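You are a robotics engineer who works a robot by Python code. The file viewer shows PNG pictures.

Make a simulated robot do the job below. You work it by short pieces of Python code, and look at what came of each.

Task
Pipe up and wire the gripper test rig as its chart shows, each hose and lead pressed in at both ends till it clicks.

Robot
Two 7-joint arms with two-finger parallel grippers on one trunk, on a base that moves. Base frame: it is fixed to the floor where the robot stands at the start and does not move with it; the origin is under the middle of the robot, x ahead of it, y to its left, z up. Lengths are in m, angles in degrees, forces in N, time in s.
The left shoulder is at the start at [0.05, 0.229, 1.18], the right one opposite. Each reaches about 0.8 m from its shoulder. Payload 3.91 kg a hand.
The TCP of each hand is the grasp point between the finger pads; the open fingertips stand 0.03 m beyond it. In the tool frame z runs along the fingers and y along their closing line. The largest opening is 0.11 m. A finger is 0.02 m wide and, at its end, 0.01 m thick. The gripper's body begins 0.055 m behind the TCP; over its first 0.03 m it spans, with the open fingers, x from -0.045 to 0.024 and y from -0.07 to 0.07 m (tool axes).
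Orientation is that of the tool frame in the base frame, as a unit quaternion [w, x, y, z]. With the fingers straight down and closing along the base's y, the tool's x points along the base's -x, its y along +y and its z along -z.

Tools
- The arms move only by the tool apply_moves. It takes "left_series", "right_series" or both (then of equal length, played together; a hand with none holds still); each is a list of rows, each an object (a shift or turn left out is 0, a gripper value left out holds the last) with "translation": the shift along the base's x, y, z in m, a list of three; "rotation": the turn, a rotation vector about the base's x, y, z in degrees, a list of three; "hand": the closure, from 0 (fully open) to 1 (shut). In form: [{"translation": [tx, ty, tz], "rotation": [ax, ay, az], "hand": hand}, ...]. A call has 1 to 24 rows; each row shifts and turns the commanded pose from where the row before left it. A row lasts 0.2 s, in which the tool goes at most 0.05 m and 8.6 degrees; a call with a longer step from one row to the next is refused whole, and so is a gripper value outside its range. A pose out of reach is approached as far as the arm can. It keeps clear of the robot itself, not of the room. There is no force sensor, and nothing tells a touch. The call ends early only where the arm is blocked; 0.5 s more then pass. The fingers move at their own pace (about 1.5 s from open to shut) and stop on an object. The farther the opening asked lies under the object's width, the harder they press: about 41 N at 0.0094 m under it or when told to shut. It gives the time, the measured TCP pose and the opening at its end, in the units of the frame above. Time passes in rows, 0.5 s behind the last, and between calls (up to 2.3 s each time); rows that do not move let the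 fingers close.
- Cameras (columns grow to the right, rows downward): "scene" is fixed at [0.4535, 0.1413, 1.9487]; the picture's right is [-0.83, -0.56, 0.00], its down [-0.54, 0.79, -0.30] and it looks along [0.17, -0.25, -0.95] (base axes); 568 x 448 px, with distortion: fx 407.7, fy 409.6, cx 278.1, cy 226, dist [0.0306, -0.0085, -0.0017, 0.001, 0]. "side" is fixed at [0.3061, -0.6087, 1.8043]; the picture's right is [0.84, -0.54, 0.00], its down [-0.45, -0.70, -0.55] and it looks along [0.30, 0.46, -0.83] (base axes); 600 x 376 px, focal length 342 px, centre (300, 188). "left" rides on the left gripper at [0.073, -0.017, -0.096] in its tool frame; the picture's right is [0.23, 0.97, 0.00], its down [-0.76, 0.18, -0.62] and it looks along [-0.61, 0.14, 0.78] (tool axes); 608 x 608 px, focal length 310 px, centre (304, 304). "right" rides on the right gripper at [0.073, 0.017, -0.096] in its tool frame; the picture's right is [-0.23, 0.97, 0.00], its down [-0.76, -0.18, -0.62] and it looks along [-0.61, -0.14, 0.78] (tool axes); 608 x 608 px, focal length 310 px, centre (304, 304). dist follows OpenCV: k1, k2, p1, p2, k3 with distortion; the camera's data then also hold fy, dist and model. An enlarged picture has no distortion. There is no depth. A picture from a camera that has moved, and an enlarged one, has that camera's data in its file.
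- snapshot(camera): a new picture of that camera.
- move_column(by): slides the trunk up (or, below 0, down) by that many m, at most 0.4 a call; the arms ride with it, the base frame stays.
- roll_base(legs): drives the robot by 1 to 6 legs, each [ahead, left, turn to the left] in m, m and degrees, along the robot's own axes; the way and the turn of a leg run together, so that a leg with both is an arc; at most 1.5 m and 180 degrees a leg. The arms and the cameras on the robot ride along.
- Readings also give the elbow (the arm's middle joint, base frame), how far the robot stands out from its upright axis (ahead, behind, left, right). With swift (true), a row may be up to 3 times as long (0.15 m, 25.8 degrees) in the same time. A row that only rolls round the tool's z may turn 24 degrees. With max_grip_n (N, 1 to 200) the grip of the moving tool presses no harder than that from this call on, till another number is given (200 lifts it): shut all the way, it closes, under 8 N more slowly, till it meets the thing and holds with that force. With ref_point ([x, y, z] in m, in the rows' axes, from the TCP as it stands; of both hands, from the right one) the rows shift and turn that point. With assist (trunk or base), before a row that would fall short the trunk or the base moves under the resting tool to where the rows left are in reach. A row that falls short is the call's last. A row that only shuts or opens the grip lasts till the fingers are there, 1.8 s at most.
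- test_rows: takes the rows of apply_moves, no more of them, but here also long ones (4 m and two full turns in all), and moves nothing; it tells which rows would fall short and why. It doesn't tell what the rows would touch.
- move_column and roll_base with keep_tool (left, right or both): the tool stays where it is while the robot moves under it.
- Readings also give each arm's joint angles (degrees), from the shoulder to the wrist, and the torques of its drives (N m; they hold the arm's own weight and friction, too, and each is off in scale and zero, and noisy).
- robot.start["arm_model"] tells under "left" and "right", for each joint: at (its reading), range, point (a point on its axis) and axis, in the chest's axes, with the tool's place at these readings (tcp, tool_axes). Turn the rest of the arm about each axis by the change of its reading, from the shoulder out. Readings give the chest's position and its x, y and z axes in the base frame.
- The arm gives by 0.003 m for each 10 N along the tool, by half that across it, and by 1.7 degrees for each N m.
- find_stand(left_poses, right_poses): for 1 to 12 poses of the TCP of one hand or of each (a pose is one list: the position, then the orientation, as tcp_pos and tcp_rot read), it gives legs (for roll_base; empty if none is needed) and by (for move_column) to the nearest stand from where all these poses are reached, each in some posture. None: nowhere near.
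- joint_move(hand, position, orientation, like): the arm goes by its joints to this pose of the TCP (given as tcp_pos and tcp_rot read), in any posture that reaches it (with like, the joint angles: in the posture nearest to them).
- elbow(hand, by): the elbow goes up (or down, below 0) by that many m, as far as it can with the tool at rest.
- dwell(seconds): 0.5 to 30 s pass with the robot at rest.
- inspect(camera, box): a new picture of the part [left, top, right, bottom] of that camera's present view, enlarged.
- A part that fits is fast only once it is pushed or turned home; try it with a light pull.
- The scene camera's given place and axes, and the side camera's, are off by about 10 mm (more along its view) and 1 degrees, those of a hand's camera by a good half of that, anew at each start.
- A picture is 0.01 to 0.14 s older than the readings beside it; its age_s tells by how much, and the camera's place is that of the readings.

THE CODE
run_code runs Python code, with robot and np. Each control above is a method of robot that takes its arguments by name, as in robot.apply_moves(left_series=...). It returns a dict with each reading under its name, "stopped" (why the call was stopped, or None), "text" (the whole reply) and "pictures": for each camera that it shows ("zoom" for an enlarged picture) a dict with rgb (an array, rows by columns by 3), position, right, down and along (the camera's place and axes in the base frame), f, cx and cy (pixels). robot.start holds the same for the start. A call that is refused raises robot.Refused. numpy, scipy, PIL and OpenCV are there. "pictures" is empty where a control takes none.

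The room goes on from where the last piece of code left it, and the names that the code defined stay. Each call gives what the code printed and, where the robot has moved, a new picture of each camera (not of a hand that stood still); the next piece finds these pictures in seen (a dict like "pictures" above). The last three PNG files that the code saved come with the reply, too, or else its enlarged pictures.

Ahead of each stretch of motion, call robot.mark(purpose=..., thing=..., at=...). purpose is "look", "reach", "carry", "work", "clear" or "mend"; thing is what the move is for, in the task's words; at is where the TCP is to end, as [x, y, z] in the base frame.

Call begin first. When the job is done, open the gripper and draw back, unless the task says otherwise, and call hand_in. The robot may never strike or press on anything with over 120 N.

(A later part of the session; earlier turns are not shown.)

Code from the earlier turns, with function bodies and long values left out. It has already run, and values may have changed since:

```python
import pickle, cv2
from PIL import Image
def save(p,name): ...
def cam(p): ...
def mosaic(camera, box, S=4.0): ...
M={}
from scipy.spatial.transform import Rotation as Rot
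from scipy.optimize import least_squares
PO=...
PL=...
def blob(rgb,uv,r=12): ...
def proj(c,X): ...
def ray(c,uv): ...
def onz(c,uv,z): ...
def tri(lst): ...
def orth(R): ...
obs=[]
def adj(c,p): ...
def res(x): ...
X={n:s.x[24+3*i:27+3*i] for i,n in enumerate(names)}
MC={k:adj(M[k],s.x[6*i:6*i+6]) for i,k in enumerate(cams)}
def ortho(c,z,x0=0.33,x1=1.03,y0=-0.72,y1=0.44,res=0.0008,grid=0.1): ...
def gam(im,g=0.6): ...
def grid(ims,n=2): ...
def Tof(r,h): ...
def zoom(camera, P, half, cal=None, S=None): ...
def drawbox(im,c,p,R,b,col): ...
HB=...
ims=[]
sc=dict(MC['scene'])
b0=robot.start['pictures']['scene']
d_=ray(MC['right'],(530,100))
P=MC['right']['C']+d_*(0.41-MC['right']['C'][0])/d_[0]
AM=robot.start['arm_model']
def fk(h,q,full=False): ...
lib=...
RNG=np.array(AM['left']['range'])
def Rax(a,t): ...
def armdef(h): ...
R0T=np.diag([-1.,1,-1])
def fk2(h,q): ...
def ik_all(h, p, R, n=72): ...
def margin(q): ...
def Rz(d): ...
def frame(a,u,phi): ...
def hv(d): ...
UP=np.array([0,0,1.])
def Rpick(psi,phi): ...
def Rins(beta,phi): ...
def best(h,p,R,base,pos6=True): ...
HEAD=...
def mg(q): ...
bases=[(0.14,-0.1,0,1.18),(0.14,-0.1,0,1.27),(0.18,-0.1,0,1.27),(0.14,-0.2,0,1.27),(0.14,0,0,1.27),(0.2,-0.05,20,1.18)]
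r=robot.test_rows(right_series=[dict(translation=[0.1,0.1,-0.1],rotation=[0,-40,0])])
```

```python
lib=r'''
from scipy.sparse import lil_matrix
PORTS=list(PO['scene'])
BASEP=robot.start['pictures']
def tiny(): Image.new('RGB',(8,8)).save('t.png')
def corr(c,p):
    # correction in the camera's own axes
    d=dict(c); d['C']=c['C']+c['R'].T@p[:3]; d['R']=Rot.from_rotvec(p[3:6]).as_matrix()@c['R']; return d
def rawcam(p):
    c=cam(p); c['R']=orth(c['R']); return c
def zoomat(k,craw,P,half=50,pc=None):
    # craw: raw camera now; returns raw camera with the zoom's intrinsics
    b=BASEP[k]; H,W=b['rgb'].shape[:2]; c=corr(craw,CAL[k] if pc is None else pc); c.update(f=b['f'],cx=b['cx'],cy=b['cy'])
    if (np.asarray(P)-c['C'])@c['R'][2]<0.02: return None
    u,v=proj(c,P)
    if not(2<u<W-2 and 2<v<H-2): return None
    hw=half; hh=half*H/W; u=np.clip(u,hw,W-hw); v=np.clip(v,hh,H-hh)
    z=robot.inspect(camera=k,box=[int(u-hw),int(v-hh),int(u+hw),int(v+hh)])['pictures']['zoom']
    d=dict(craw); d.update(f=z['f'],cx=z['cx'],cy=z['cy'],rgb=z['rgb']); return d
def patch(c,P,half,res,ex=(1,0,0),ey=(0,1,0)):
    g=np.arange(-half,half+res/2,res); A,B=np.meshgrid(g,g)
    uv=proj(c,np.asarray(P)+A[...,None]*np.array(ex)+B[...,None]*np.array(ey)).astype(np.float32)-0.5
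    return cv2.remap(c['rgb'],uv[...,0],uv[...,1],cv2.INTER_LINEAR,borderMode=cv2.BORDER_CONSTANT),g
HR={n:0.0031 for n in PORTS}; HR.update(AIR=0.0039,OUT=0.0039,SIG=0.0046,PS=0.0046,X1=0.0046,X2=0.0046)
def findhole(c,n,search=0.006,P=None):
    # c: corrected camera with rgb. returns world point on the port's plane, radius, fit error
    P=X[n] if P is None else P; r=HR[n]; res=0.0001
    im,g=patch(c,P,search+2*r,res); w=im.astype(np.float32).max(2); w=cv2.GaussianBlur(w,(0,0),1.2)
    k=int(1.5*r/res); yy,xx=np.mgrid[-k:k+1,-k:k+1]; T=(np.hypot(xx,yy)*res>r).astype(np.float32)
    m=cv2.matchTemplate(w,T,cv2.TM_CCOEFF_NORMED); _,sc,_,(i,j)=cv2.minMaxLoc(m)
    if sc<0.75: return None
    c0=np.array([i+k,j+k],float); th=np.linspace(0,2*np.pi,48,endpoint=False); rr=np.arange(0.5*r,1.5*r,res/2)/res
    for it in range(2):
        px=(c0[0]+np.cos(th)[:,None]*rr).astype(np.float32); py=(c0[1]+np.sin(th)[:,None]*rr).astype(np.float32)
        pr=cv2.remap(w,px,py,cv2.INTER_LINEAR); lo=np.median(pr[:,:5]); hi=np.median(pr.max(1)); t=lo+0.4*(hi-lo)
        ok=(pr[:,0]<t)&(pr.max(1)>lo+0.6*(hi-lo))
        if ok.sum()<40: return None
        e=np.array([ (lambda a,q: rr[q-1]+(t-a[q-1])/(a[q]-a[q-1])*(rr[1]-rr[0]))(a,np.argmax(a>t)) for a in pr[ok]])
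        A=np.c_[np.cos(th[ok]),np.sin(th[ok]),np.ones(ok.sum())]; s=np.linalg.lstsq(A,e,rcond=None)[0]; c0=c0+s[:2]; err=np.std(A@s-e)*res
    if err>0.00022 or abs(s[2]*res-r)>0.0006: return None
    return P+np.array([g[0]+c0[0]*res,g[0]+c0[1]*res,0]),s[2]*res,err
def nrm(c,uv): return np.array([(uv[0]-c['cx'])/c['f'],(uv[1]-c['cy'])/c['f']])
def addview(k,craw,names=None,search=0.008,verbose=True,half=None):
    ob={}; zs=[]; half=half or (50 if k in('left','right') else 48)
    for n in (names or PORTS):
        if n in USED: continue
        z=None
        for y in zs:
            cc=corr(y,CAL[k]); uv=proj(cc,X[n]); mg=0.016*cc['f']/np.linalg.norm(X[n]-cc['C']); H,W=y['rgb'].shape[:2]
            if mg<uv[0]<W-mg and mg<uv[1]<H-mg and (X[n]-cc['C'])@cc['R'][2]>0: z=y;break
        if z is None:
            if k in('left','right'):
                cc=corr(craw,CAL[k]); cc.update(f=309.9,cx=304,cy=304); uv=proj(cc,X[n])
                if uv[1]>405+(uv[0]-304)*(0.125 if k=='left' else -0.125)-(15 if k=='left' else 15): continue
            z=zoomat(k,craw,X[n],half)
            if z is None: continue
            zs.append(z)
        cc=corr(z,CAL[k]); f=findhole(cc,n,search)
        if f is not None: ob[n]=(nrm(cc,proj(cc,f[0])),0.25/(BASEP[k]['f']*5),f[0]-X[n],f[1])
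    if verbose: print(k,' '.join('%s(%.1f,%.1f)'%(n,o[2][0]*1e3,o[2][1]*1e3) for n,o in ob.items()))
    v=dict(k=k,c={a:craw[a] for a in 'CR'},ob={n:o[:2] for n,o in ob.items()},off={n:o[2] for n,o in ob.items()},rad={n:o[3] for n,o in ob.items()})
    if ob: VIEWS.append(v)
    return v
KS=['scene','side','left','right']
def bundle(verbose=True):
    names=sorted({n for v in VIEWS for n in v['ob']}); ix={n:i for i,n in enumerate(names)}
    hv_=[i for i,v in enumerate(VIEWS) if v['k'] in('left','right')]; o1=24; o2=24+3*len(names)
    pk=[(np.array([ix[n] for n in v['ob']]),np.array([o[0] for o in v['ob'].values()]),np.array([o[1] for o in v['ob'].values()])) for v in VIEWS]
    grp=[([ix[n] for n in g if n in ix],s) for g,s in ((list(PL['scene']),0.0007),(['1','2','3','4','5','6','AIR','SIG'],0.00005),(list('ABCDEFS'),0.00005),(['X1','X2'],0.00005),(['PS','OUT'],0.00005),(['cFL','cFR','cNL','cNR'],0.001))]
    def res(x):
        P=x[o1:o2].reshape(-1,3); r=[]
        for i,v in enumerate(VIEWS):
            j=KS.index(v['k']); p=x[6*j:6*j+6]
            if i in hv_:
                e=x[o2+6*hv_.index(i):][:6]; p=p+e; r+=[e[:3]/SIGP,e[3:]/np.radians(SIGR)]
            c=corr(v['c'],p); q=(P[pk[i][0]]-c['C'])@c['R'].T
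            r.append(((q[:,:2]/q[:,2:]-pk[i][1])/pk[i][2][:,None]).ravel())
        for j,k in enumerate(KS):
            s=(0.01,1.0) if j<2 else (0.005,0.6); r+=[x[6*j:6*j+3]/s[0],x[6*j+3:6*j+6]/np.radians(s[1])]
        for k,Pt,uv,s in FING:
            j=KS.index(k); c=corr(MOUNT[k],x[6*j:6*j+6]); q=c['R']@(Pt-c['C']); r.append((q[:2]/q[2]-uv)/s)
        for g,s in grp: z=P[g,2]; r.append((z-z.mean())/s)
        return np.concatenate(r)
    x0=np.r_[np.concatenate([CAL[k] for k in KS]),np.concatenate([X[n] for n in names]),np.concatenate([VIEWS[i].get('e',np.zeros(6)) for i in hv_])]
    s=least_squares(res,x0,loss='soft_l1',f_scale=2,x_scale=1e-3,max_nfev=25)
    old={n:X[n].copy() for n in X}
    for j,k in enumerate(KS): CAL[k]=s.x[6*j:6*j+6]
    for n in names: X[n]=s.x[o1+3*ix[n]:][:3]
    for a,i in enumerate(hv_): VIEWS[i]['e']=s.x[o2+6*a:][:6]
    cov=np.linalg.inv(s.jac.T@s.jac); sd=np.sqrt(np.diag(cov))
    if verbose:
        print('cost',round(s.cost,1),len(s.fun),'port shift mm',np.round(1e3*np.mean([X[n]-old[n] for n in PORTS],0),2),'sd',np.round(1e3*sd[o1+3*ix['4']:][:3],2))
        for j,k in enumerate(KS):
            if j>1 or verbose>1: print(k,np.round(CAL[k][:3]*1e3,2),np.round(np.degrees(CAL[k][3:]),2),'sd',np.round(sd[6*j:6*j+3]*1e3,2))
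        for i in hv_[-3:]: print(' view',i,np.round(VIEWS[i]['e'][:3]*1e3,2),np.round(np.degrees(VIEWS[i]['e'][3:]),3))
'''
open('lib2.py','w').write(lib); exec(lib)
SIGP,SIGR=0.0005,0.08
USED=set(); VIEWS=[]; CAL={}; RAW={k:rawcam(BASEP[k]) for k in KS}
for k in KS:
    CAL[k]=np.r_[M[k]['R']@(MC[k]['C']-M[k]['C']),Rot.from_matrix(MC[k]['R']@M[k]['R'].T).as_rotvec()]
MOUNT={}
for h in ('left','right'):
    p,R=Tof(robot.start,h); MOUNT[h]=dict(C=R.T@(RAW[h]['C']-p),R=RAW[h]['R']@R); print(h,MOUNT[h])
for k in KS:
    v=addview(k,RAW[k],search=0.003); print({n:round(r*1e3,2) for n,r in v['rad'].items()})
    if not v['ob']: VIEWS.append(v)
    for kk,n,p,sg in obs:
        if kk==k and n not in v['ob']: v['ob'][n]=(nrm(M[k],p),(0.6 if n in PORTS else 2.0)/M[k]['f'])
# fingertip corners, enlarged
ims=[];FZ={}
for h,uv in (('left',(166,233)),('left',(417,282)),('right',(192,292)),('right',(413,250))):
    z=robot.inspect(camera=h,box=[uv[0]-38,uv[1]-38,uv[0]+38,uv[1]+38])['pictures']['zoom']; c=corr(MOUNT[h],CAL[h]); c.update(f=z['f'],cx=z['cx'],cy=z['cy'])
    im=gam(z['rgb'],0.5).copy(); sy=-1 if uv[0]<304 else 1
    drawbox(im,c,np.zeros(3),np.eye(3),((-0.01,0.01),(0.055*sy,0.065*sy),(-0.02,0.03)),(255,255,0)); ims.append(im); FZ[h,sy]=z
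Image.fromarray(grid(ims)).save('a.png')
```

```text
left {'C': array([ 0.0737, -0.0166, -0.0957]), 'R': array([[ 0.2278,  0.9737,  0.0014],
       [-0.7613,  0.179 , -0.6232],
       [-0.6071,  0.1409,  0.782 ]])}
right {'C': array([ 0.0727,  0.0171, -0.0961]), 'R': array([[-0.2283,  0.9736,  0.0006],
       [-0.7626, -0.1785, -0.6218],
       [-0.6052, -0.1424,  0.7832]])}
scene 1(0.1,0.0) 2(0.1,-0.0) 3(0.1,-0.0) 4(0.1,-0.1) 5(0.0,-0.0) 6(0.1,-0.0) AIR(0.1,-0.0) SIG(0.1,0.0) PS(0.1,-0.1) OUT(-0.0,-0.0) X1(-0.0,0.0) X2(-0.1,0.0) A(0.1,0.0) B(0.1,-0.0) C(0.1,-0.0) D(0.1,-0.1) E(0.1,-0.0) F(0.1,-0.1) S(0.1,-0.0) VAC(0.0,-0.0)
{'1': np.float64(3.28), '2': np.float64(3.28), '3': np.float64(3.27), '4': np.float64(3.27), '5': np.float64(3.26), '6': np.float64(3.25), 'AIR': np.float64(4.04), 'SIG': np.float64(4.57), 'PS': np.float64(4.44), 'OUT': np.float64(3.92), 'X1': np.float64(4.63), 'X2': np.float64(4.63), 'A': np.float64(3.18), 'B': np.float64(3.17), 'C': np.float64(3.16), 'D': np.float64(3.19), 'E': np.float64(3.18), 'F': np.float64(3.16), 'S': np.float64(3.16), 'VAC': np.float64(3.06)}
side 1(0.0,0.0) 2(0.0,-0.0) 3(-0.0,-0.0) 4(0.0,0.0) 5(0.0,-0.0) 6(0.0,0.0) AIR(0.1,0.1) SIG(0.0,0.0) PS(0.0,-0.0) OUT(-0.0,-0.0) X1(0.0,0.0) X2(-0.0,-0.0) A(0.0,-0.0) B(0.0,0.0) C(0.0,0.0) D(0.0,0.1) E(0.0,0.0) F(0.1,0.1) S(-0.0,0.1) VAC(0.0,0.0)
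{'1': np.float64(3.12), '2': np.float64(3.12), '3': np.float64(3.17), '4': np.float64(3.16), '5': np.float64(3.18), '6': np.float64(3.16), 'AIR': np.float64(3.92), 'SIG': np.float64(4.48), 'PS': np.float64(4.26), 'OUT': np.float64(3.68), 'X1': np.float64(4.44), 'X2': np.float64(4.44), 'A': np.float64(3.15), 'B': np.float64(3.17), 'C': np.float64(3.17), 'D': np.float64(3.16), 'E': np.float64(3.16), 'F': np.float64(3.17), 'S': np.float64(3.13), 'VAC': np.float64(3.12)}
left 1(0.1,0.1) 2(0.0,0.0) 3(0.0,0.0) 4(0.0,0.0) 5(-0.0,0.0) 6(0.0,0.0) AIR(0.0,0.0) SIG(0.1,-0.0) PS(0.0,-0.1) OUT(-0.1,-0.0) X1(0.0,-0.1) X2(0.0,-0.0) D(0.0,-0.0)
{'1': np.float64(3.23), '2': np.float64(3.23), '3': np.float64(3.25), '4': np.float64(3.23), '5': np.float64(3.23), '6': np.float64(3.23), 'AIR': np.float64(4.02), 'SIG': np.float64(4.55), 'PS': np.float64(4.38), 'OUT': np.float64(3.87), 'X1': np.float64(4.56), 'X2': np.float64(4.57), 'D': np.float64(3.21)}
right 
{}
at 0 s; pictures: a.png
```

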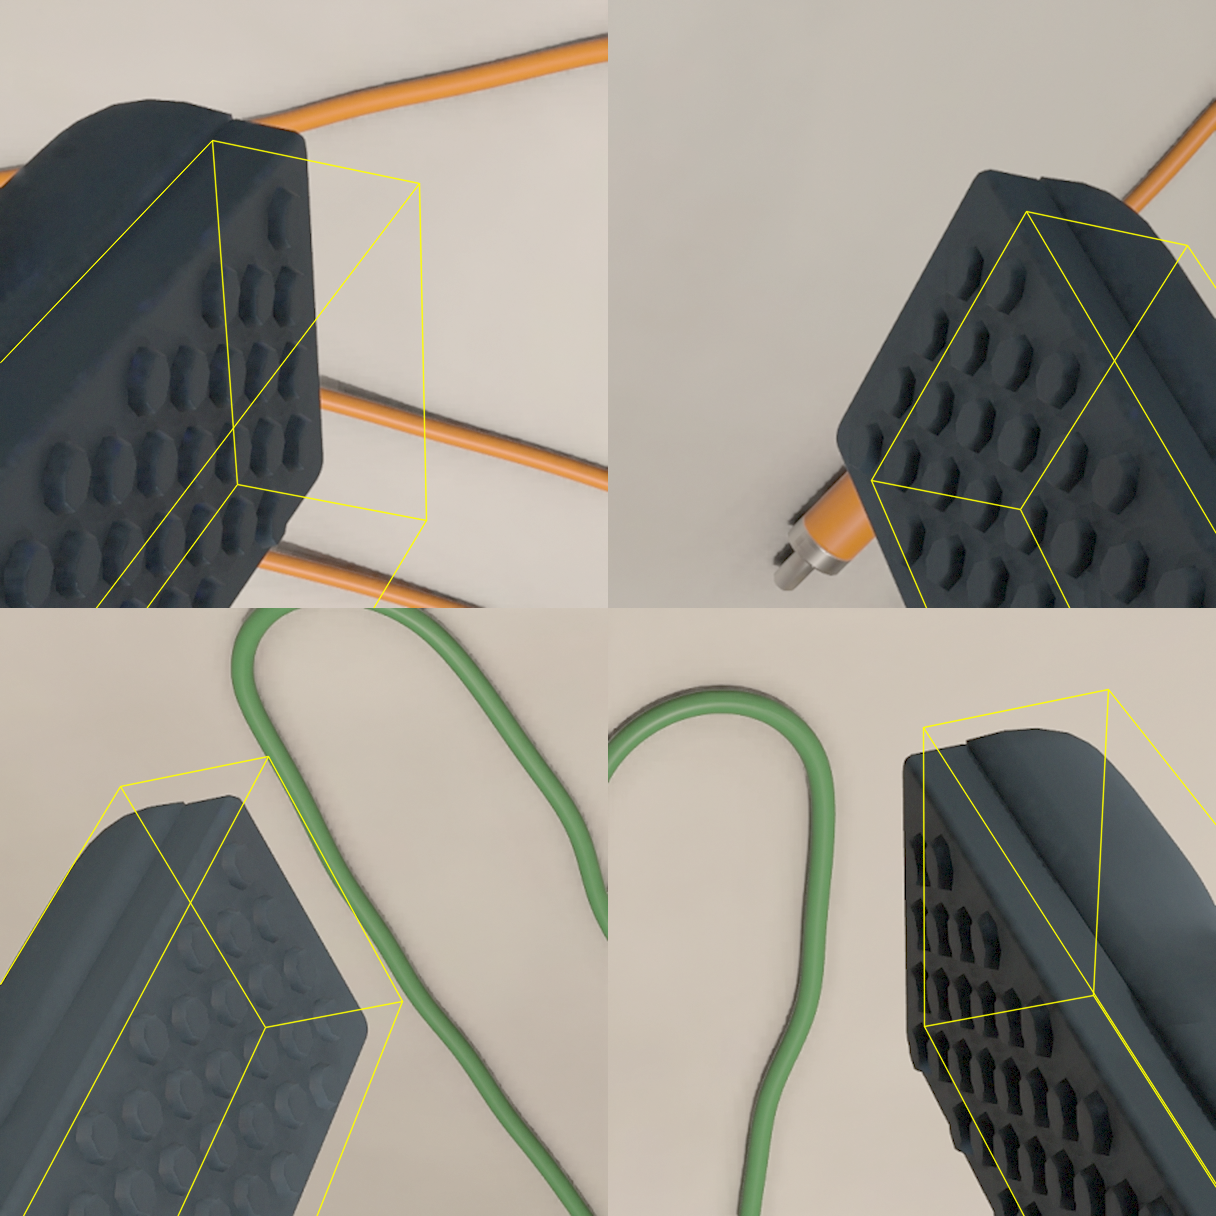

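```python
FING=[]
for (h,sy),uvs in {('left',-1):((304,133),(323,474)),('left',1):((377,168),(226,438)),('right',-1):((237,185),(369,420)),('right',1):((296,150),(299,444))}.items():
    for sx,uv in zip((1,-1),uvs): FING.append((h,np.array([0.01*sx,0.055*sy,0.03]),nrm(FZ[h,sy],np.array(uv)+0.5),0.002))
for n in PORTS: HR[n]+=0.0001
HR.update(PS=0.0044,X1=0.0045,X2=0.0045,SIG=0.0045,OUT=0.0038,AIR=0.004)
bundle(2)
for k,Pt,uv,s in FING:
    c=corr(MOUNT[k],CAL[k]); q=c['R']@(Pt-c['C']); print(k,Pt,(q[:2]/q[2]-uv)*q[2]*1e3)
print({n:X[n].round(4).tolist() for n in ('1','D','X1','VAC','O5b','Ka','cNL','cNR')})
tiny()
```

```text
cost 36.0 341 port shift mm [ 6.65  2.14 -5.6 ] sd [1.74 0.98 1.48]
scene [-9.14 -9.11 -3.53] [0.65 0.16 0.01] sd [2.42 2.79 2.46]
side [ 1.93 -3.73 -5.07] [ 0.15 -0.25  0.82] sd [2.43 1.97 2.27]
left [ 2.26 -0.59 10.96] [ 0.21  0.24 -0.3 ] sd [0.36 0.32 0.33]
right [ 3.2  -5.72 -5.9 ] [ 0.45 -0.17  0.16] sd [0.4  0.47 0.41]
 view 2 [-0.05 -0.05  0.  ] [-0.009  0.002  0.02 ]
 view 3 [ 0.06 -0.01 -0.01] [ 0.004  0.    -0.017]
left [ 0.01  -0.055  0.03 ] [ 0.0677 -0.3317]
left [-0.01  -0.055  0.03 ] [0.0624 0.2251]
left [0.01  0.055 0.03 ] [ 0.0271 -0.1652]
left [-0.01   0.055  0.03 ] [-0.1947  0.4475]
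right [ 0.01  -0.055  0.03 ] [-0.1587 -0.1892]
right [-0.01  -0.055  0.03 ] [0.3028 0.4069]
right [0.01  0.055 0.03 ] [-0.0591 -0.2211]
right [-0.01   0.055  0.03 ] [-0.0187  0.1217]
{'1': [0.7748, 0.0451, 0.9425], 'D': [0.8421, -0.2604, 0.9575], 'X1': [0.8451, 0.282, 0.9377], 'VAC': [0.7628, -0.4764, 0.9474], 'O5b': [0.8939, 0.0284, 0.9037], 'Ka': [0.5954, 0.013, 0.9036], 'cNL': [0.413, 0.4369, 0.8954], 'cNR': [0.3503, -0.6835, 0.8954]}
at 0 s; pictures: t.png
```

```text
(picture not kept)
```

```python
lib=r'''
import itertools
def mc(k):
    c=corr(M[k],CAL[k]); return c
def envbuild():
    global ENV,ZT
    sc=mc('scene'); sd=mc('side'); ZT=np.mean([X[n][2] for n in PL['scene']])-0.007
    ENV={}
    for n,z,ps in (('vac',X['VAC'][2],((1140,320),(1207,362),(1161,415),(1094,372))),('plate',X['S'][2],((954,392),(1137,515),(1018,667),(830,536))),('valves',X['1'][2],((783,651),(913,743),(703,1000),(565,899))),('blue',X['PS'][2],((495,972),(631,1076),(573,1147),(436,1040))),('yellow',X['X1'][2],((362,1134),(512,1257),(454,1327),(304,1199)))):
        P=np.array([onz(sc,p,z) for p in ps])@RT; ENV[n]=(np.r_[P[:,:2].min(0),ZT],np.r_[P[:,:2].max(0),z])
    lo,hi=ENV['valves']; ENV['sol']=(lo+[-0.018,0.005,0],np.array([lo[0],hi[1]-0.005,hi[2]-0.008]))
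    P=np.array([tri([(sc,(328,883)),(sd,(912,193))]),tri([(sc,(845,322)),(sd,(1394,718))])])@RT
    ENV['chart']=(P.min(0),P.max(0)+[0.01,0,0.31])
    P=np.array([X[n] for n in('cFL','cFR','cNL','cNR')])@RT; ENV['table']=(P.min(0)-[0,0,0.1],np.r_[P.max(0)[:2],ZT])
RT=Rz(-2.95)
def boxpts(b,s=0.008):
    g=[np.linspace(a,c,max(2,int(np.ceil(abs(c-a)/s))+1)) for a,c in b]; P=np.array(list(itertools.product(*g)))
    return P[np.any([(P[:,i]==g[i][0])|(P[:,i]==g[i][-1]) for i in range(3)],0)]
_hp={}
def handpts(h,w):
    key=(h,round(w,3))
    if key not in _hp:
        yo=-0.017 if h=='left' else 0.017; w=w/2
        th=np.linspace(0,2*np.pi,20,endpoint=False)
        _hp[key]=dict(fing=np.concatenate([boxpts(b,0.005) for s in(1,-1) for b in(((-0.01,0.01),(s*w,s*(w+0.01)),(0,0.03)),((-0.011,0.011),(s*w,s*(w+0.016)),(-0.055,0)))]),
          body=np.concatenate([boxpts(((-0.024,0.024),(-0.055,0.055),(-0.10,-0.055))),boxpts(((-0.045,-0.024),(-0.02,0.02),(-0.10,-0.06)))]),
          cam=np.concatenate([boxpts(((0.062,0.096),(yo-0.016,yo+0.016),(-0.122,-0.09))),boxpts(((0.03,0.08),(yo-0.008,yo+0.008),(-0.135,-0.12)))]),
          wrist=np.array([[0.047*np.cos(t),0.047*np.sin(t),z] for t in th for z in np.arange(-0.24,-0.1,0.015)]))
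    return _hp[key]
def sdbox(P,lo,hi):
    d=np.maximum(lo-P,P-hi); return np.linalg.norm(np.maximum(d,0),axis=1)+np.minimum(d.max(1),0)
def clear(h,p,R,w=0.03,skip=()):
    out={}; env=dict(ENV)
    for n in USED:
        c=X[n]@RT; env['plug'+n]=(c-[0.007,0.007,0],c+[0.007,0.007,0.04])
    for part,P in handpts(h,w).items():
        Q=(p+P@R.T)@RT; d={n:sdbox(Q,*b).min() for n,b in env.items() if n not in skip}; n=min(d,key=d.get); out[part]=(n,int(round(d[n]*1e3)))
    return out
def pickpose(P,psi,phi,gap=0.001,s0=0.0175):
    # P: centre of the coloured part (about 16 mm behind the collar's face); lowest finger corner gap above the plug's rest
    R=Rpick(psi,phi); corner=P-hv(psi)*(s0-0.016)+UP*(gap-0.007); return corner-R@[0.01,0,0.03],R
'''
open('lib3.py','w').write(lib); exec(lib); envbuild()
for n in ENV: print(n,ENV[n])
for psi,phi in ((84,50),(84,55),(78,55),(72,55),(72,60)):
    p,R=pickpose(X['O5b'],psi,phi); print(psi,phi,p,p-R[:,2]*0.19,clear('right',p,R))
p,R=pickpose(X['O5b'],78,55); W=p-R[:,2]*0.19
for hd in (0,10,20,25,30):
  for y in (-0.1,-0.03,0.04):
    for x in np.arange(0.08,0.3,0.005):
        b=(x,y,hd,1.18); S=np.array([x,y,1.18])+Rz(hd)@[0.05,-0.229,0]
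        if np.linalg.norm(W-S)<0.595: break
    body=np.array([x,y,0])+np.array([[0.11,-0.17,0],[0.11,0.17,0],[0.13,0,0]])@Rz(hd).T
    print(hd,y,round(x,3),'body gap',round(ENV['table'][0][0]-(body@RT)[:,0].max(),3),np.round(best('right',p,R,b)),[mg(best('right',X[n]+UP*0.03+hv(be)*0.022,Rins(be,55),b)) for n,be in (('2',200),('D',210),('D',230))])
```

```text
vac (array([ 0.7463, -0.4628,  0.8968]), array([ 0.8054, -0.4078,  0.9474]))
plate (array([ 0.7094, -0.33  ,  0.8968]), array([ 0.8704, -0.1906,  0.9575]))
valves (array([ 0.7346, -0.1105,  0.8968]), array([0.8482, 0.1096, 0.9425]))
blue (array([0.7374, 0.1706, 0.8968]), array([0.8497, 0.2273, 0.9476]))
yellow (array([0.7256, 0.2981, 0.8968]), array([0.8507, 0.3497, 0.9377]))
sol (array([ 0.7166, -0.1055,  0.8968]), array([0.7346, 0.1046, 0.9345]))
chart (array([ 0.9653, -0.3261,  0.9624]), array([0.9774, 0.1936, 1.2732]))
table (array([ 0.385 , -0.6677,  0.7953]), array([1.0094, 0.4576, 0.8968]))
84 50 [0.8925 0.0153 0.9271] [ 0.8797 -0.1062  1.0727] {'fing': ('table', 1), 'body': ('valves', 11), 'cam': ('valves', 2), 'wrist': ('chart', 31)}
84 55 [0.8928 0.0179 0.928 ] [ 0.8814 -0.0905  1.0837] {'fing': ('table', 1), 'body': ('valves', 17), 'cam': ('valves', 5), 'wrist': ('chart', 31)}
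78 55 [0.8917 0.0181 0.928 ] [ 0.869  -0.0885  1.0837] {'fing': ('table', 1), 'body': ('valves', 17), 'cam': ('valves', 4), 'wrist': ('chart', 39)}
72 55 [0.8906 0.0184 0.928 ] [ 0.857  -0.0853  1.0837] {'fing': ('table', 1), 'body': ('valves', 17), 'cam': ('valves', 4), 'wrist': ('valves', 46)}
72 60 [0.8915 0.0209 0.9287] [ 0.8621 -0.0695  1.0933] {'fing': ('table', 1), 'body': ('valves', 22), 'cam': ('valves', 16), 'wrist': ('chart', 43)}
0 -0.1 0.285 body gap -0.035 [ 80.  -7. -90.  35. -72.  55. 135.] [' 18', ' 28', ' 40']
0 -0.03 0.26 body gap -0.006 [ 80.   1. -90.  36. -69.  58. 128.] [' 12', ' 37', ' 50']
0 0.04 0.245 body gap 0.013 [ 80.   9. -89.  37. -66.  61. 121.] ['  6', ' 46', ' 62']
10 -0.1 0.24 body gap -0.005 [ 81.   4. -92.  35. -68.  55. 133.] [' 17', ' 31', ' 42']
10 -0.03 0.215 body gap 0.023 [  87.   10. -112.   34.  -42.   53.  121.] [' 11', ' 39', ' 53']
10 0.04 0.2 body gap 0.042 [  87.   17. -112.   34.  -40.   57.  113.] ['  6', ' 49', ' 65']
20 -0.1 0.2 body gap 0.013 [  87.   16. -110.   37.  -47.   50.  128.] [' 15', ' 32', ' 43']
20 -0.03 0.175 body gap 0.041 [  87.   22. -110.   35.  -43.   54.  119.] ['  9', ' 41', ' 56']
20 0.04 0.165 body gap 0.055 [  87.   30. -110.   37.  -41.   57.  113.] ['  5', ' 51', ' 66']
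25 -0.1 0.175 body gap 0.028 [  86.   21. -110.   35.  -46.   51.  125.] [' 14', ' 34', ' 46']
25 -0.03 0.155 body gap 0.052 [  86.   29. -110.   35.  -42.   55.  118.] ['  8', ' 43', ' 58']
25 0.04 0.145 body gap 0.065 [  86.   36. -109.   36.  -40.   58.  111.] ['  5', ' 53', ' 61']
30 -0.1 0.155 body gap 0.04 [  86.   28. -109.   35.  -45.   52.  124.] [' 13', ' 36', ' 48']
30 -0.03 0.14 body gap 0.059 [  86.   36. -109.   37.  -43.   54.  118.] ['  7', ' 44', ' 56']
30 0.04 0.13 body gap 0.072 [  86.   43. -109.   37.  -41.   58.  111.] ['  5', ' 54', ' 52']
at 0 s; pictures: none, as the robot has not moved
```

```python
ims=[]
for k,hf in (('scene',110),('side',130)):
    c=corr(zoomat(k,RAW[k],[0.12,0,0.75],hf),CAL[k]); im=gam(c['rgb'],0.5).copy()
    drawbox(im,c,np.zeros(3),np.eye(3),((0.0,0.11),(-0.17,0.17),(0.80,0.90)),(255,255,0))
    drawbox(im,c,np.zeros(3),np.eye(3),((0.19,0.2),(-0.17,0.17),(0.45,0.46)),(255,0,0))
    drawbox(im,c,np.zeros(3),np.eye(3),((0.15,0.16),(-0.1,0.1),(1.15,1.16)),(0,255,0))
    ims.append(im)
Image.fromarray(grid(ims)).save('a.png')
```

```text
at 0 s; pictures: a.png
```

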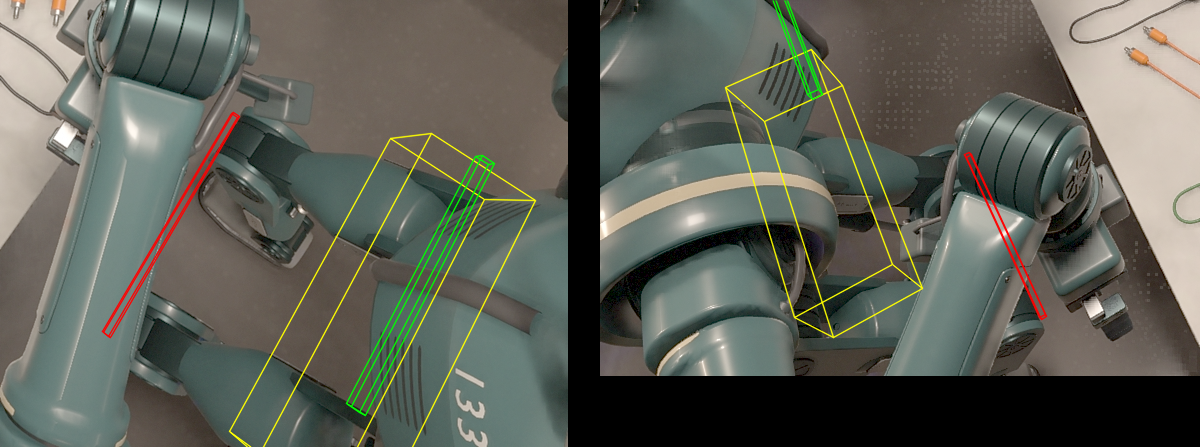

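```python
def show(r,hs=('left','right')):
    print('stopped',r['stopped'],'t',r['t'],'base',r['robot x, y, heading'],'chest',r['chest position'])
    for h in hs: print(h,r[h+'_tcp_pos'],r[h+'_tcp_rot'],'w',r[h+'_gripper_width'],'q',r[h+'_joint angles'],'elb',r[h+'_elbow'])
p,R=pickpose(X['O5b'],76,58)
robot.mark(purpose='reach',thing='orange hose behind the valve block',at=p.tolist())
S_=robot.roll_base(legs=[[0.174,-0.06,20]]); show(S_); print(S_['pictures'].keys(),S_['stands out'],S_['chest axes'])
```

```text
stopped None t 1.8 base [0.1818, -0.0246, 20.1] chest [0.183, -0.0275, 1.1808]
left [0.5707, 0.1233, 1.2341] [0.0, -0.175, 0.985, 0.0] w 0.11 q [120.8, 12.9, -85.9, 80.4, -61.4, 104.8, -107.6] elb [0.3804, 0.3401, 1.3393]
right [0.5923, -0.2795, 1.1869] [-0.001, -0.173, 0.985, -0.002] w 0.1099 q [-1.8, 102.5, 34.8, 117.8, -61.9, 111.7, -142.7] elb [0.4286, -0.5016, 1.2578]
dict_keys([]) [0.462, 0.295, 0.339, 0.597] [[0.9395, 0.3424, -0.0007], [-0.3424, 0.9395, 0.0001], [0.0007, 0.0001, 1.0]]
at 2 s; pictures: scene, right, left, side
```

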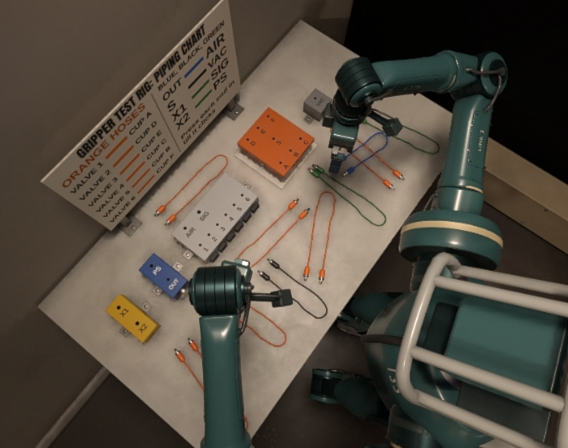

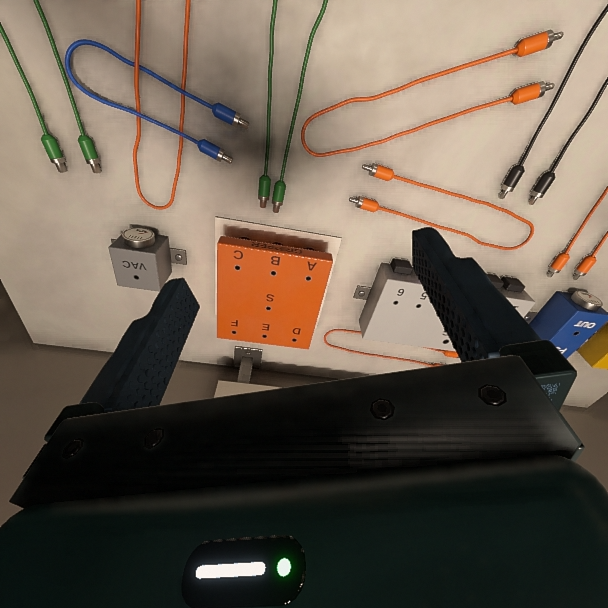

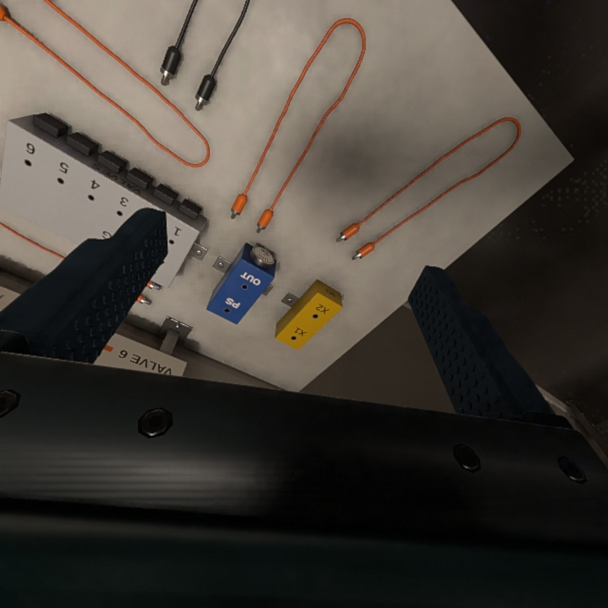

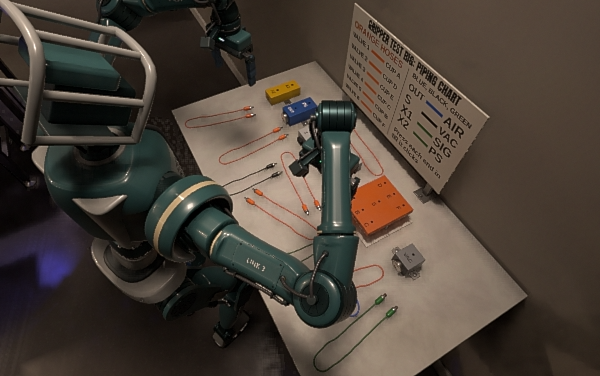

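```python
lib=r'''
from scipy.interpolate import CubicSpline, PchipInterpolator
from scipy.spatial.transform import Slerp
def rv(R): return Rot.from_matrix(R).as_rotvec()
def ex(v): return Rot.from_rotvec(v).as_matrix()
def snap(h): return rawcam(robot.snapshot(camera=h)['pictures'][h])
def toolof(h,c):
    R=c['R'].T@MOUNT[h]['R']; return c['C']-R@MOUNT[h]['C'],R
def path(way,v=0.04,w=7.5,ease=3,rnd=0.25):
    # way: list of (p,R); polyline with rounded corners, eased at both ends; returns poses, one a row
    ps=[];qs=[]
    for (p0,R0),(p1,R1) in zip(way[:-1],way[1:]):
        d=rv(R1@R0.T); n=max(np.linalg.norm(p1-p0)/v,np.degrees(np.linalg.norm(d))/w); n=max(2,int(np.ceil(n*20)))
        for t in np.arange(n)/n: ps.append(p0+t*(p1-p0)); qs.append(Rot.from_matrix(ex(t*d)@R0).as_quat())
    ps.append(way[-1][0]); qs.append(Rot.from_matrix(way[-1][1]).as_quat()); ps=np.array(ps); qs=np.array(qs)
    for i in range(1,len(qs)):
        if qs[i]@qs[i-1]<0: qs[i]*=-1
    A=np.c_[ps,qs]; k=max(1,int(ease*20)); A=np.r_[np.repeat(A[:1],k,0),A,np.repeat(A[-1:],k,0)]
    ker=np.ones(k)/k; A=np.array([np.convolve(a,ker,'valid') for a in A.T]).T
    n=max(1,int(np.ceil((len(A)-1)/20))); idx=np.linspace(0,len(A)-1,n+1)[1:]
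    B=np.array([np.interp(idx,np.arange(len(A)),a) for a in A.T]).T
    return [(b[:3],Rot.from_quat(b[3:]).as_matrix()) for b in B]
def rows_of(start,poses,hand=None):
    rows=[]; p0,R0=start
    for i,(p,R) in enumerate(poses):
        r=dict(translation=(p-p0).tolist(),rotation=np.degrees(rv(R@R0.T)).tolist())
        if hand is not None: r['hand']=float(hand[min(i,len(hand)-1)] if isinstance(hand,(list,np.ndarray)) else hand)
        rows.append(r); p0,R0=p,R
    return rows
def cl(w): return 1-w/0.11
def basenow():
    c=np.array(S_['chest position']); return (c[0],c[1],S_['robot x, y, heading'][2],c[2])
def simarm(h,poses,base=None,q=None,verbose=True,wd=0.03):
    b=base or basenow(); Rb=Rz(b[2]); c=np.array([b[0],b[1],b[3]]); q=np.array(S_[h+'_joint angles']) if q is None else q; Q=[]; worst={}
    for i,(p,R) in enumerate(poses):
        s,E=ik_all(h,Rb.T@(p-c),Rb.T@R,180)
        if len(s)==0: print('no ik at',i,len(poses)); return Q
        mgn=np.minimum(s-RNG[:,0],RNG[:,1]-s); cost=((s-q)**2).sum(1)+3000*np.exp(-mgn/10).sum(1); j=np.argmin(cost)
        if np.abs(s[j]-q).max()>35: print('jump at',i,len(poses),np.round(q),np.round(s[j]))
        q=s[j]; Q.append(q)
        for k,(n,d) in clear(h,p,R,wd).items():
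            if k not in worst or d<worst[k][1]: worst[k]=(n,d,i)
    if verbose: print(h,len(poses),'rows; min margin',np.round(np.minimum(np.array(Q)-RNG[:,0],RNG[:,1]-np.array(Q)).min(0)),'end',np.round(q),worst)
    return Q
CMD={}
def run(**kw):
    # kw: left=(poses,hand), right=(poses,hand); keeps the commanded pose
    global S_
    extra={k:kw.pop(k) for k in list(kw) if k not in('left','right')}
    rows={h:rows_of(CMD[h],*a) for h,a in kw.items()}; n=max(len(r) for r in rows.values())
    for h in rows: rows[h]+=[dict(translation=[0,0,0])]*(n-len(rows[h]))
    k=int(np.ceil(n/24)); cuts=np.linspace(0,n,k+1).round().astype(int)
    for a,b in zip(cuts[:-1],cuts[1:]):
        S_=robot.apply_moves(**{h+'_series':rows[h][a:b] for h in rows},**extra)
        for h in rows: CMD[h]=kw[h][0][min(b,len(kw[h][0]))-1]
        if S_['stopped']:
            print('STOPPED',S_['stopped'],S_['text'][:600])
            for h in rows: CMD[h]=Tof(S_,h)
            return False
    return True
def lag(h):
    p,R=Tof(S_,h); return np.round((p-CMD[h][0])*1e3,1),np.round(np.degrees(rv(R@CMD[h][1].T)),2)
def st(h):
    print('t',S_['t'],h,S_[h+'_tcp_pos'],'lag',*lag(h),'w',S_[h+'_gripper_width'],'q',S_[h+'_joint angles'],'elb',S_[h+'_elbow'],'cz',S_['chest position'][2])
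'''
open('lib4.py','w').write(lib); exec(lib)
MS={h:[MOUNT[h]] for h in MOUNT}
for h in ('left','right'):
    c=rawcam(seen[h]); p,R=Tof(S_,h); print(h,R.T@(c['C']-p),'\n',c['R']@R); addview(h,c); CMD[h]=(p,R)
bundle(); envbuild()
p,R=pickpose(X['O5b'],76,58); print(p,clear('right',p,R))
pre=(p+UP*0.075-hv(76)*0.03,R)
P=path([CMD['right'],(np.array([0.78,-0.13,1.13]),ex(0.7*rv(R@CMD['right'][1].T))@CMD['right'][1]),pre])
Q=simarm('right',P+path([pre,(p,R)]))
print(robot.test_rows(right_series=rows_of(CMD['right'],P+path([pre,(p,R)])))['text'])
tiny()
```

```text
left [ 0.0724 -0.0159 -0.0955] 
 [[ 0.2247  0.9744 -0.0001]
 [-0.7633  0.1759 -0.6216]
 [-0.6057  0.1398  0.7833]]
left 1(-1.7,-0.6) 3(-1.7,-0.5) 4(-1.8,-0.4) 5(-1.8,-0.4) 6(-1.8,-0.3) PS(-1.9,-1.0) OUT(-1.7,-0.9) X1(-1.9,-1.5) X2(-1.6,-1.4)
right [ 0.0737  0.0169 -0.0948] 
 [[-0.2234  0.9747 -0.0008]
 [-0.7621 -0.1752 -0.6233]
 [-0.6077 -0.1386  0.782 ]]
right 5(-2.7,0.2) 6(-2.6,0.3) SIG(-2.9,0.4) OUT(-3.6,-0.4) A(-2.1,0.5) B(-2.0,0.7) C(-1.8,0.8) D(-2.1,1.0) E(-1.9,1.0) F(-1.8,1.1) S(-2.0,0.9) VAC(-1.3,1.2)
cost 42.0 395 port shift mm [-1.5  -0.16 -0.22] sd [0.77 0.54 0.75]
left [ 2.19 -0.7  10.94] [ 0.23  0.21 -0.32] sd [0.28 0.28 0.31]
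right [ 3.32 -5.29 -5.85] [ 0.3  -0.12  0.05] sd [0.28 0.31 0.4 ]
 view 3 [ 0.14 -0.17 -0.11] [-0.    -0.057  0.042]
 view 4 [-0.11 -0.07 -0.19] [ 0.037 -0.027  0.017]
 view 5 [0.   0.69 0.14] [ 0.027  0.056 -0.103]
[0.8901 0.0192 0.9285] {'fing': ('table', 1), 'body': ('valves', 20), 'cam': ('valves', 12), 'wrist': ('chart', 40)}
jump at 6 21 [ -49.  113.   67.  102.  -70.   86. -172.] [-41. 121.  50.  97. 118. -73.  -3.]
jump at 12 21 [-66. 144.  47.  68. 141. -51. -42.] [ 66.  28. -35.  60.  67. -88. -37.]
right 21 rows; min margin [ 0.  3. 80. 26. 23.  9.  0.] end [ 67.  21. -48.  42.  74. -72. -47.] {'fing': ('table', 1, 20), 'body': ('valves', 20, 20), 'cam': ('valves', 12, 20), 'wrist': ('chart', 40, 19)}
right hand would fall short: row 7, 8, 9, 10, 11, 12, 13, 14 (row 7: joint 1, 7 at its end (1 is at the shoulder); short by 0.024 m and 5.0 degrees; another posture of the arm reaches the last pose; with assist the robot looks for a place from which the rows are in reach)
at 2 s; pictures: scene, side, t.png
```

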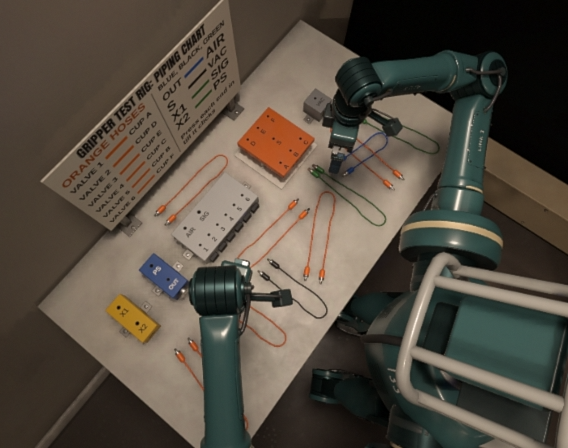

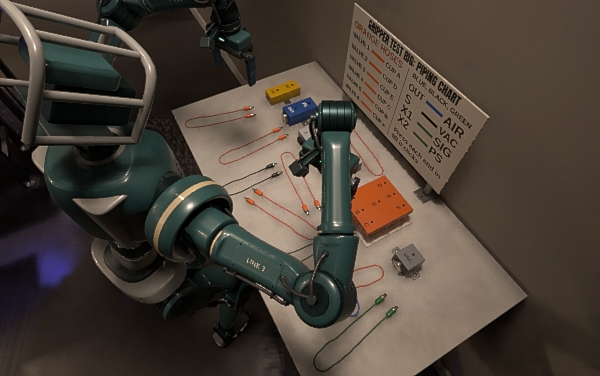

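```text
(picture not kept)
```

```python
lib=r'''
def swingtwist(R0,R1,k=0):
    c=np.cross(R0[:,2],R1[:,2]); s=np.linalg.norm(c); sw=c/s*np.arctan2(s,R0[:,2]@R1[:,2]) if s>1e-9 else np.zeros(3)
    D=(ex(sw)@R0).T@R1; tau=np.arctan2(D[1,0],D[0,0])+2*np.pi*k
    f=lambda t,u=None: ex(sw*t)@R0@Rax((0,0,1),tau*(t if u is None else u)); f.tau=np.degrees(tau); return f
def path(way,v=0.042,w=8.2,rnd=2.5,ramp=2.0):
    ps=[];qs=[]
    for (p0,R0),(p1,R1) in zip(way[:-1],way[1:]):
        d=rv(R1@R0.T); n=max(np.linalg.norm(p1-p0)/v,np.degrees(np.linalg.norm(d))/w); n=max(1,int(np.ceil(n*20)))
        for t in np.arange(n)/n: ps.append(p0+t*(p1-p0)); qs.append(Rot.from_matrix(ex(t*d)@R0).as_quat())
    ps.append(way[-1][0]); qs.append(Rot.from_matrix(way[-1][1]).as_quat()); qs=np.array(qs)
    for i in range(1,len(qs)):
        if qs[i]@qs[i-1]<0: qs[i]*=-1
    A=np.c_[np.array(ps),qs]; k=max(1,int(rnd*20)); A=np.r_[np.repeat(A[:1],k,0),A,np.repeat(A[-1:],k,0)]
    A=np.array([np.convolve(a,np.ones(k)/k,'valid') for a in A.T]).T
    Rr=Rot.from_quat(A[:,3:]); ds=np.maximum(np.linalg.norm(np.diff(A[:,:3],axis=0),axis=1)/v,np.degrees((Rr[1:]*Rr[:-1].inv()).magnitude())/w)+1e-9
    s=np.r_[0,np.cumsum(ds)]; L=s[-1]; kc=int(np.ceil(L/(24-ramp))); n=max(2,int(np.ceil(L/kc+ramp)))
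    t=np.arange(1,n*20+1)/20-0.025; vel=np.minimum(1,np.minimum(t,n-t)/ramp); u=np.cumsum(vel)[19::20]/vel.sum()
    ss=np.concatenate([(j+u)*L/kc for j in range(kc)])
    B=np.array([np.interp(ss,s,a) for a in A.T]).T
    return [(b[:3],Rot.from_quat(b[3:]).as_matrix()) for b in B]
def spline(pts,f,ts,n=24):
    # smooth way through pts with the turn f at fractions ts
    pts=np.array(pts,float); u=np.linspace(0,1,len(pts)); P=PchipInterpolator(u,pts); T=PchipInterpolator(u,ts)
    return [(P(t),f(float(T(t)))) for t in np.linspace(0,1,n+1)]
def test(**kw):
    rows={h:rows_of(CMD[h],P) for h,P in kw.items()}; n=max(len(r) for r in rows.values()); s=int(np.ceil(n/24))
    if s>1: rows={h:rows_of(CMD[h],P[::-1][::s][::-1]) for h,P in kw.items()}
    n=max(len(r) for r in rows.values())
    for h in rows: rows[h]+=[dict(translation=[0,0,0])]*(n-len(rows[h]))
    t=robot.test_rows(**{h+'_series':r for h,r in rows.items()})['text']; print('test:',t); return t.startswith('every row')
'''
open('lib5.py','w').write(lib); exec(lib)
SIGP,SIGR=0.0006,0.1
p,R=pickpose(X['O5b'],76,58); pre=(p+UP*0.07-hv(76)*0.02,R)
for k in (-1,0,1): print(k,swingtwist(CMD['right'][1],R,k).tau)
f=swingtwist(CMD['right'][1],R,-1 if swingtwist(CMD['right'][1],R).tau>0 else 1)
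PR=path(spline([CMD['right'][0],[0.70,-0.2,1.17],[0.81,-0.08,1.10],pre[0]],f,[0,0.45,0.9,1]))
Q=simarm('right',PR+path([pre,(p,R)])); print(np.round(Q[::4]))
PLf=path([CMD['left'],(np.array([0.47,0.33,1.22]),Rz(15)@CMD['left'][1])],v=0.025)
Q=simarm('left',PLf)
test(right=PR+[(p,R)],left=PLf); tiny()
```

```text
-1 -416.08030621612613
0 -56.08030621612613
1 303.91969378387387
jump at 39 46 [-61. 144.  44.  69. -35.  51. 121.] [  67.   29.  -37.   61. -110.   88.  138.]
right 46 rows; min margin [  5.   3. 101.  26.  53.   8.  28.] end [  67.   21.  -46.   42. -108.   73.  133.] {'fing': ('table', 1, 45), 'body': ('valves', 20, 45), 'cam': ('valves', 12, 45), 'wrist': ('chart', 40, 44)}
[[   8.  107.   21.  118.  -60.  107. -144.]
 [   9.  122.    9.  114.  -52.   90. -123.]
 [   2.  122.   14.  110.  -51.   86.  -91.]
 [  -7.  122.   19.  106.  -51.   82.  -59.]
 [ -15.  123.   25.  102.  -50.   78.  -27.]
 [ -23.  123.   32.   99.  -51.   77.   -2.]
 [ -29.  124.   36.   96.  -51.   73.   22.]
 [ -37.  125.   41.   93.  -51.   69.   54.]
 [ -43.  130.   42.   88.  -47.   62.   83.]
 [ -52.  137.   43.   79.  -40.   55.  110.]
 [  68.   25.  -39.   54. -111.   84.  138.]
 [  67.   21.  -46.   44. -108.   74.  133.]]
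left 12 rows; min margin [ 27.  37.  31.  41. 107.  14.  56.] end [ 143.   48. -116.  103.  -54.   99. -116.] {'fing': ('table', 293, 11), 'body': ('chart', 354, 0), 'cam': ('table', 413, 11), 'wrist': ('chart', 362, 0)}
test: right hand would fall short: row 21, 22 (row 21: joint 1, 2 at its end (1 is at the shoulder); short by 0.043 m and 7.0 degrees; another posture of the arm reaches the last pose; with assist the robot looks for a place from which the rows are in reach)
at 2 s; pictures: scene, side, t.png
```

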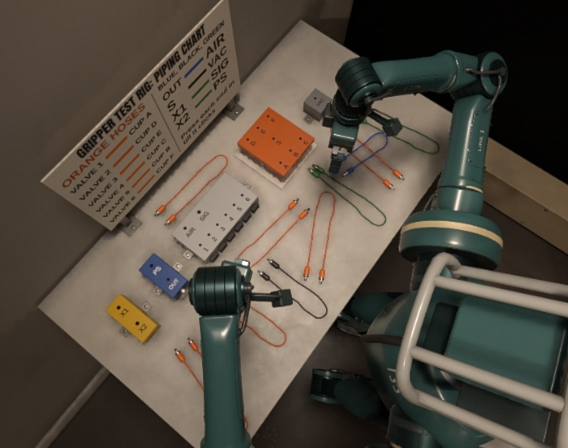

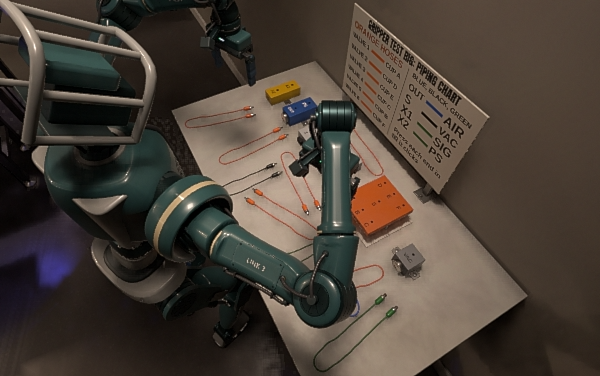

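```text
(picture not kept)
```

```python
def sols(h,p,R,base=None):
    b=base or basenow(); Rb=Rz(b[2]); c=np.array([b[0],b[1],b[3]]); q,E=ik_all(h,Rb.T@(p-c),Rb.T@R); return q,E@Rb.T+c
def fkw(h,q,base=None):
    b=base or basenow(); Rb=Rz(b[2]); c=np.array([b[0],b[1],b[3]]); p,R,E,W=fk2(h,q); return Rb@p+c,Rb@R,Rb@E+c,Rb@W+c
pa=np.array([0.83,-0.03,1.075]); q,E=sols('right',pa,R)
ok=(q[:,5]>0)&(q[:,1]<90)
for a,e in zip(q[ok][::3],E[ok][::3]): print(np.round(a),e)
qa=q[ok][np.argmin(np.abs(q[ok][:,2]+85))]; q0=np.array(S_['right_joint angles'])
for t in np.linspace(0,1,9):
    pp,RR,EE,WW=fkw('right',q0+t*(qa-q0)); print(pp,EE,min(clear('right',pp,RR,0.11).values(),key=lambda a:a[1]))
```

```text
[  59.   10.    1.   75. -144.  114.  136.] [ 0.5833 -0.1838  1.0417]
[118. -21. 127.  75.  89.  80.  76.] [ 0.5261 -0.0432  1.3074]
[124. -15. 141.  75.  77.  71.  78.] [ 0.5285 -0.0735  1.3393]
[ 124.   35. -141.   75.  -30.   48.  133.] [ 0.5769 -0.3061  1.3151]
[ 116.   41. -124.   75.  -48.   54.  142.] [ 0.5853 -0.328   1.2778]
[ 105.   45. -104.   75.  -63.   61.  148.] [ 0.5923 -0.3395  1.2358]
[ 92.  45. -83.  75. -76.  70. 152.] [ 0.5972 -0.3399  1.192 ]
[ 80.  43. -63.  75. -88.  79. 153.] [ 0.5998 -0.329   1.1494]
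[  71.   37.  -45.   75. -100.   88.  152.] [ 0.5999 -0.3076  1.1108]
[  64.   30.  -29.   75. -112.   97.  150.] [ 0.5975 -0.2772  1.0789]
[  61.   22.  -15.   75. -125.  105.  145.] [ 0.5927 -0.2399  1.0559]
[  59.   13.   -3.   75. -139.  112.  139.] [ 0.5859 -0.1982  1.0434]
[ 0.5925 -0.2783  1.1879] [ 0.4295 -0.5008  1.2585] ('plate', 212)
[ 0.6225 -0.2878  1.1666] [ 0.4261 -0.5104  1.2193] ('plate', 188)
[ 0.6555 -0.2833  1.1403] [ 0.4352 -0.5091  1.1809] ('plate', 160)
[ 0.6901 -0.2618  1.1132] [ 0.4557 -0.4971  1.1489] ('plate', 116)
[ 0.7239 -0.2238  1.0896] [ 0.4847 -0.4757  1.1277] ('plate', 73)
[ 0.7542 -0.1736  1.0728] [ 0.5181 -0.4469  1.1209] ('plate', 57)
[ 0.7802 -0.1188  1.0641] [ 0.551  -0.4129  1.1299] ('valves', 62)
[ 0.804  -0.0683  1.0641] [ 0.5788 -0.3764  1.1542] ('valves', 77)
[ 0.83  -0.03   1.075] [ 0.5972 -0.3399  1.192 ] ('chart', 61)
at 2 s; pictures: none, as the robot has not moved
```

```python
def quat(R):
    q=Rot.from_matrix(R).as_quat(); return [float(q[3]),float(q[0]),float(q[1]),float(q[2])]
def jmove(h,p,R,like):
    global S_
    S_=robot.joint_move(hand=h,position=[float(a) for a in p],orientation=quat(R),like=[float(a) for a in like]); CMD[h]=(np.array(p),R); print(S_['stopped']); st(h)
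pa=np.array([0.835,-0.025,1.10])
robot.mark(purpose='reach',thing='orange hose behind the valve block, near plug',at=p.tolist())
jmove('right',pa,R,[105,45,-104,75,-63,61,148])
c=snap('right'); print(toolof('right',c)[0],np.degrees(rv(toolof('right',c)[1]@R.T))); v=addview('right',c); bundle(); tiny()
```

```text
None
t 8.0 right [0.8365, -0.0233, 1.1001] lag [1.5 1.7 0.1] [ 0.07 -0.22 -0.  ] w 0.1099 q [105.0, 42.8, -100.4, 71.2, -63.7, 65.4, 148.8] elb [0.5958, -0.3273, 1.2394] cz 1.1812
[ 0.8363 -0.0245  1.1005] [ 0.1523 -0.2109  0.0651]
right 1(-0.2,3.7) 2(-0.1,3.3) AIR(0.5,3.6) SIG(0.5,2.9) PS(0.5,5.4) OUT(-0.2,5.2) X1(0.5,7.1)
cost 44.7 415 port shift mm [-0.1   0.49  0.84] sd [0.58 0.48 0.67]
left [ 2.2  -0.75 10.8 ] [ 0.27  0.2  -0.27] sd [0.3  0.29 0.32]
right [ 3.32 -5.3  -6.02] [ 0.3  -0.12  0.1 ] sd [0.28 0.27 0.39]
 view 4 [ 0.07 -0.03 -0.51] [ 0.035 -0.04   0.034]
 view 5 [0.39 1.21 0.04] [ 0.048  0.036 -0.095]
 view 6 [-0.3  -1.16 -0.31] [-0.112  0.033 -0.009]
at 8 s; pictures: scene, right, side, t.png
```

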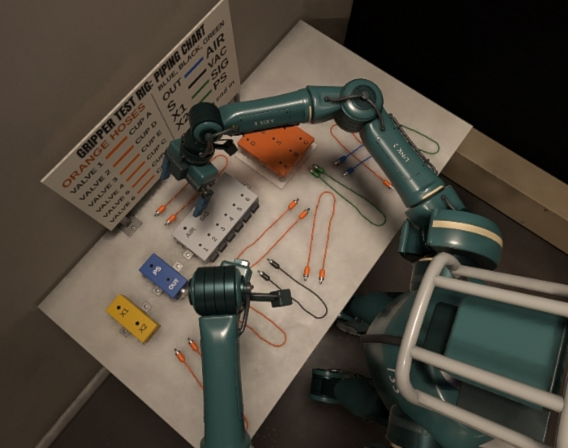

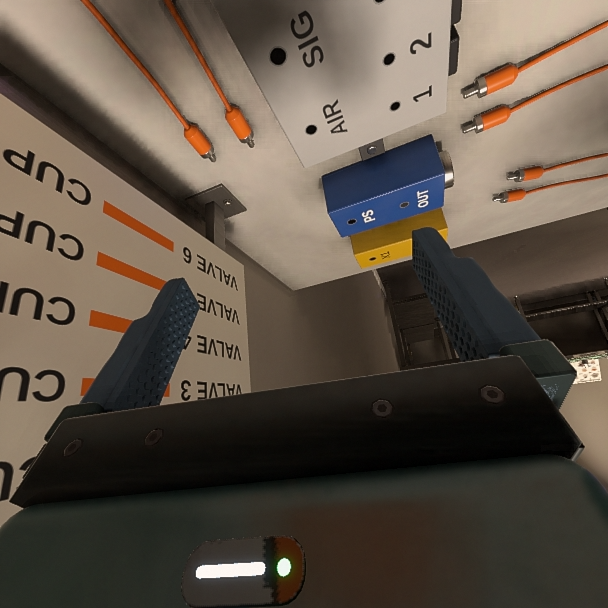

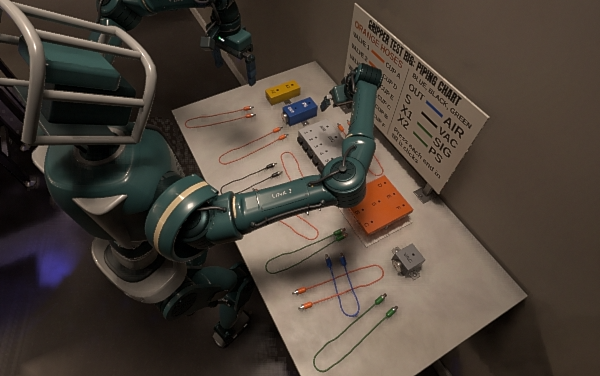

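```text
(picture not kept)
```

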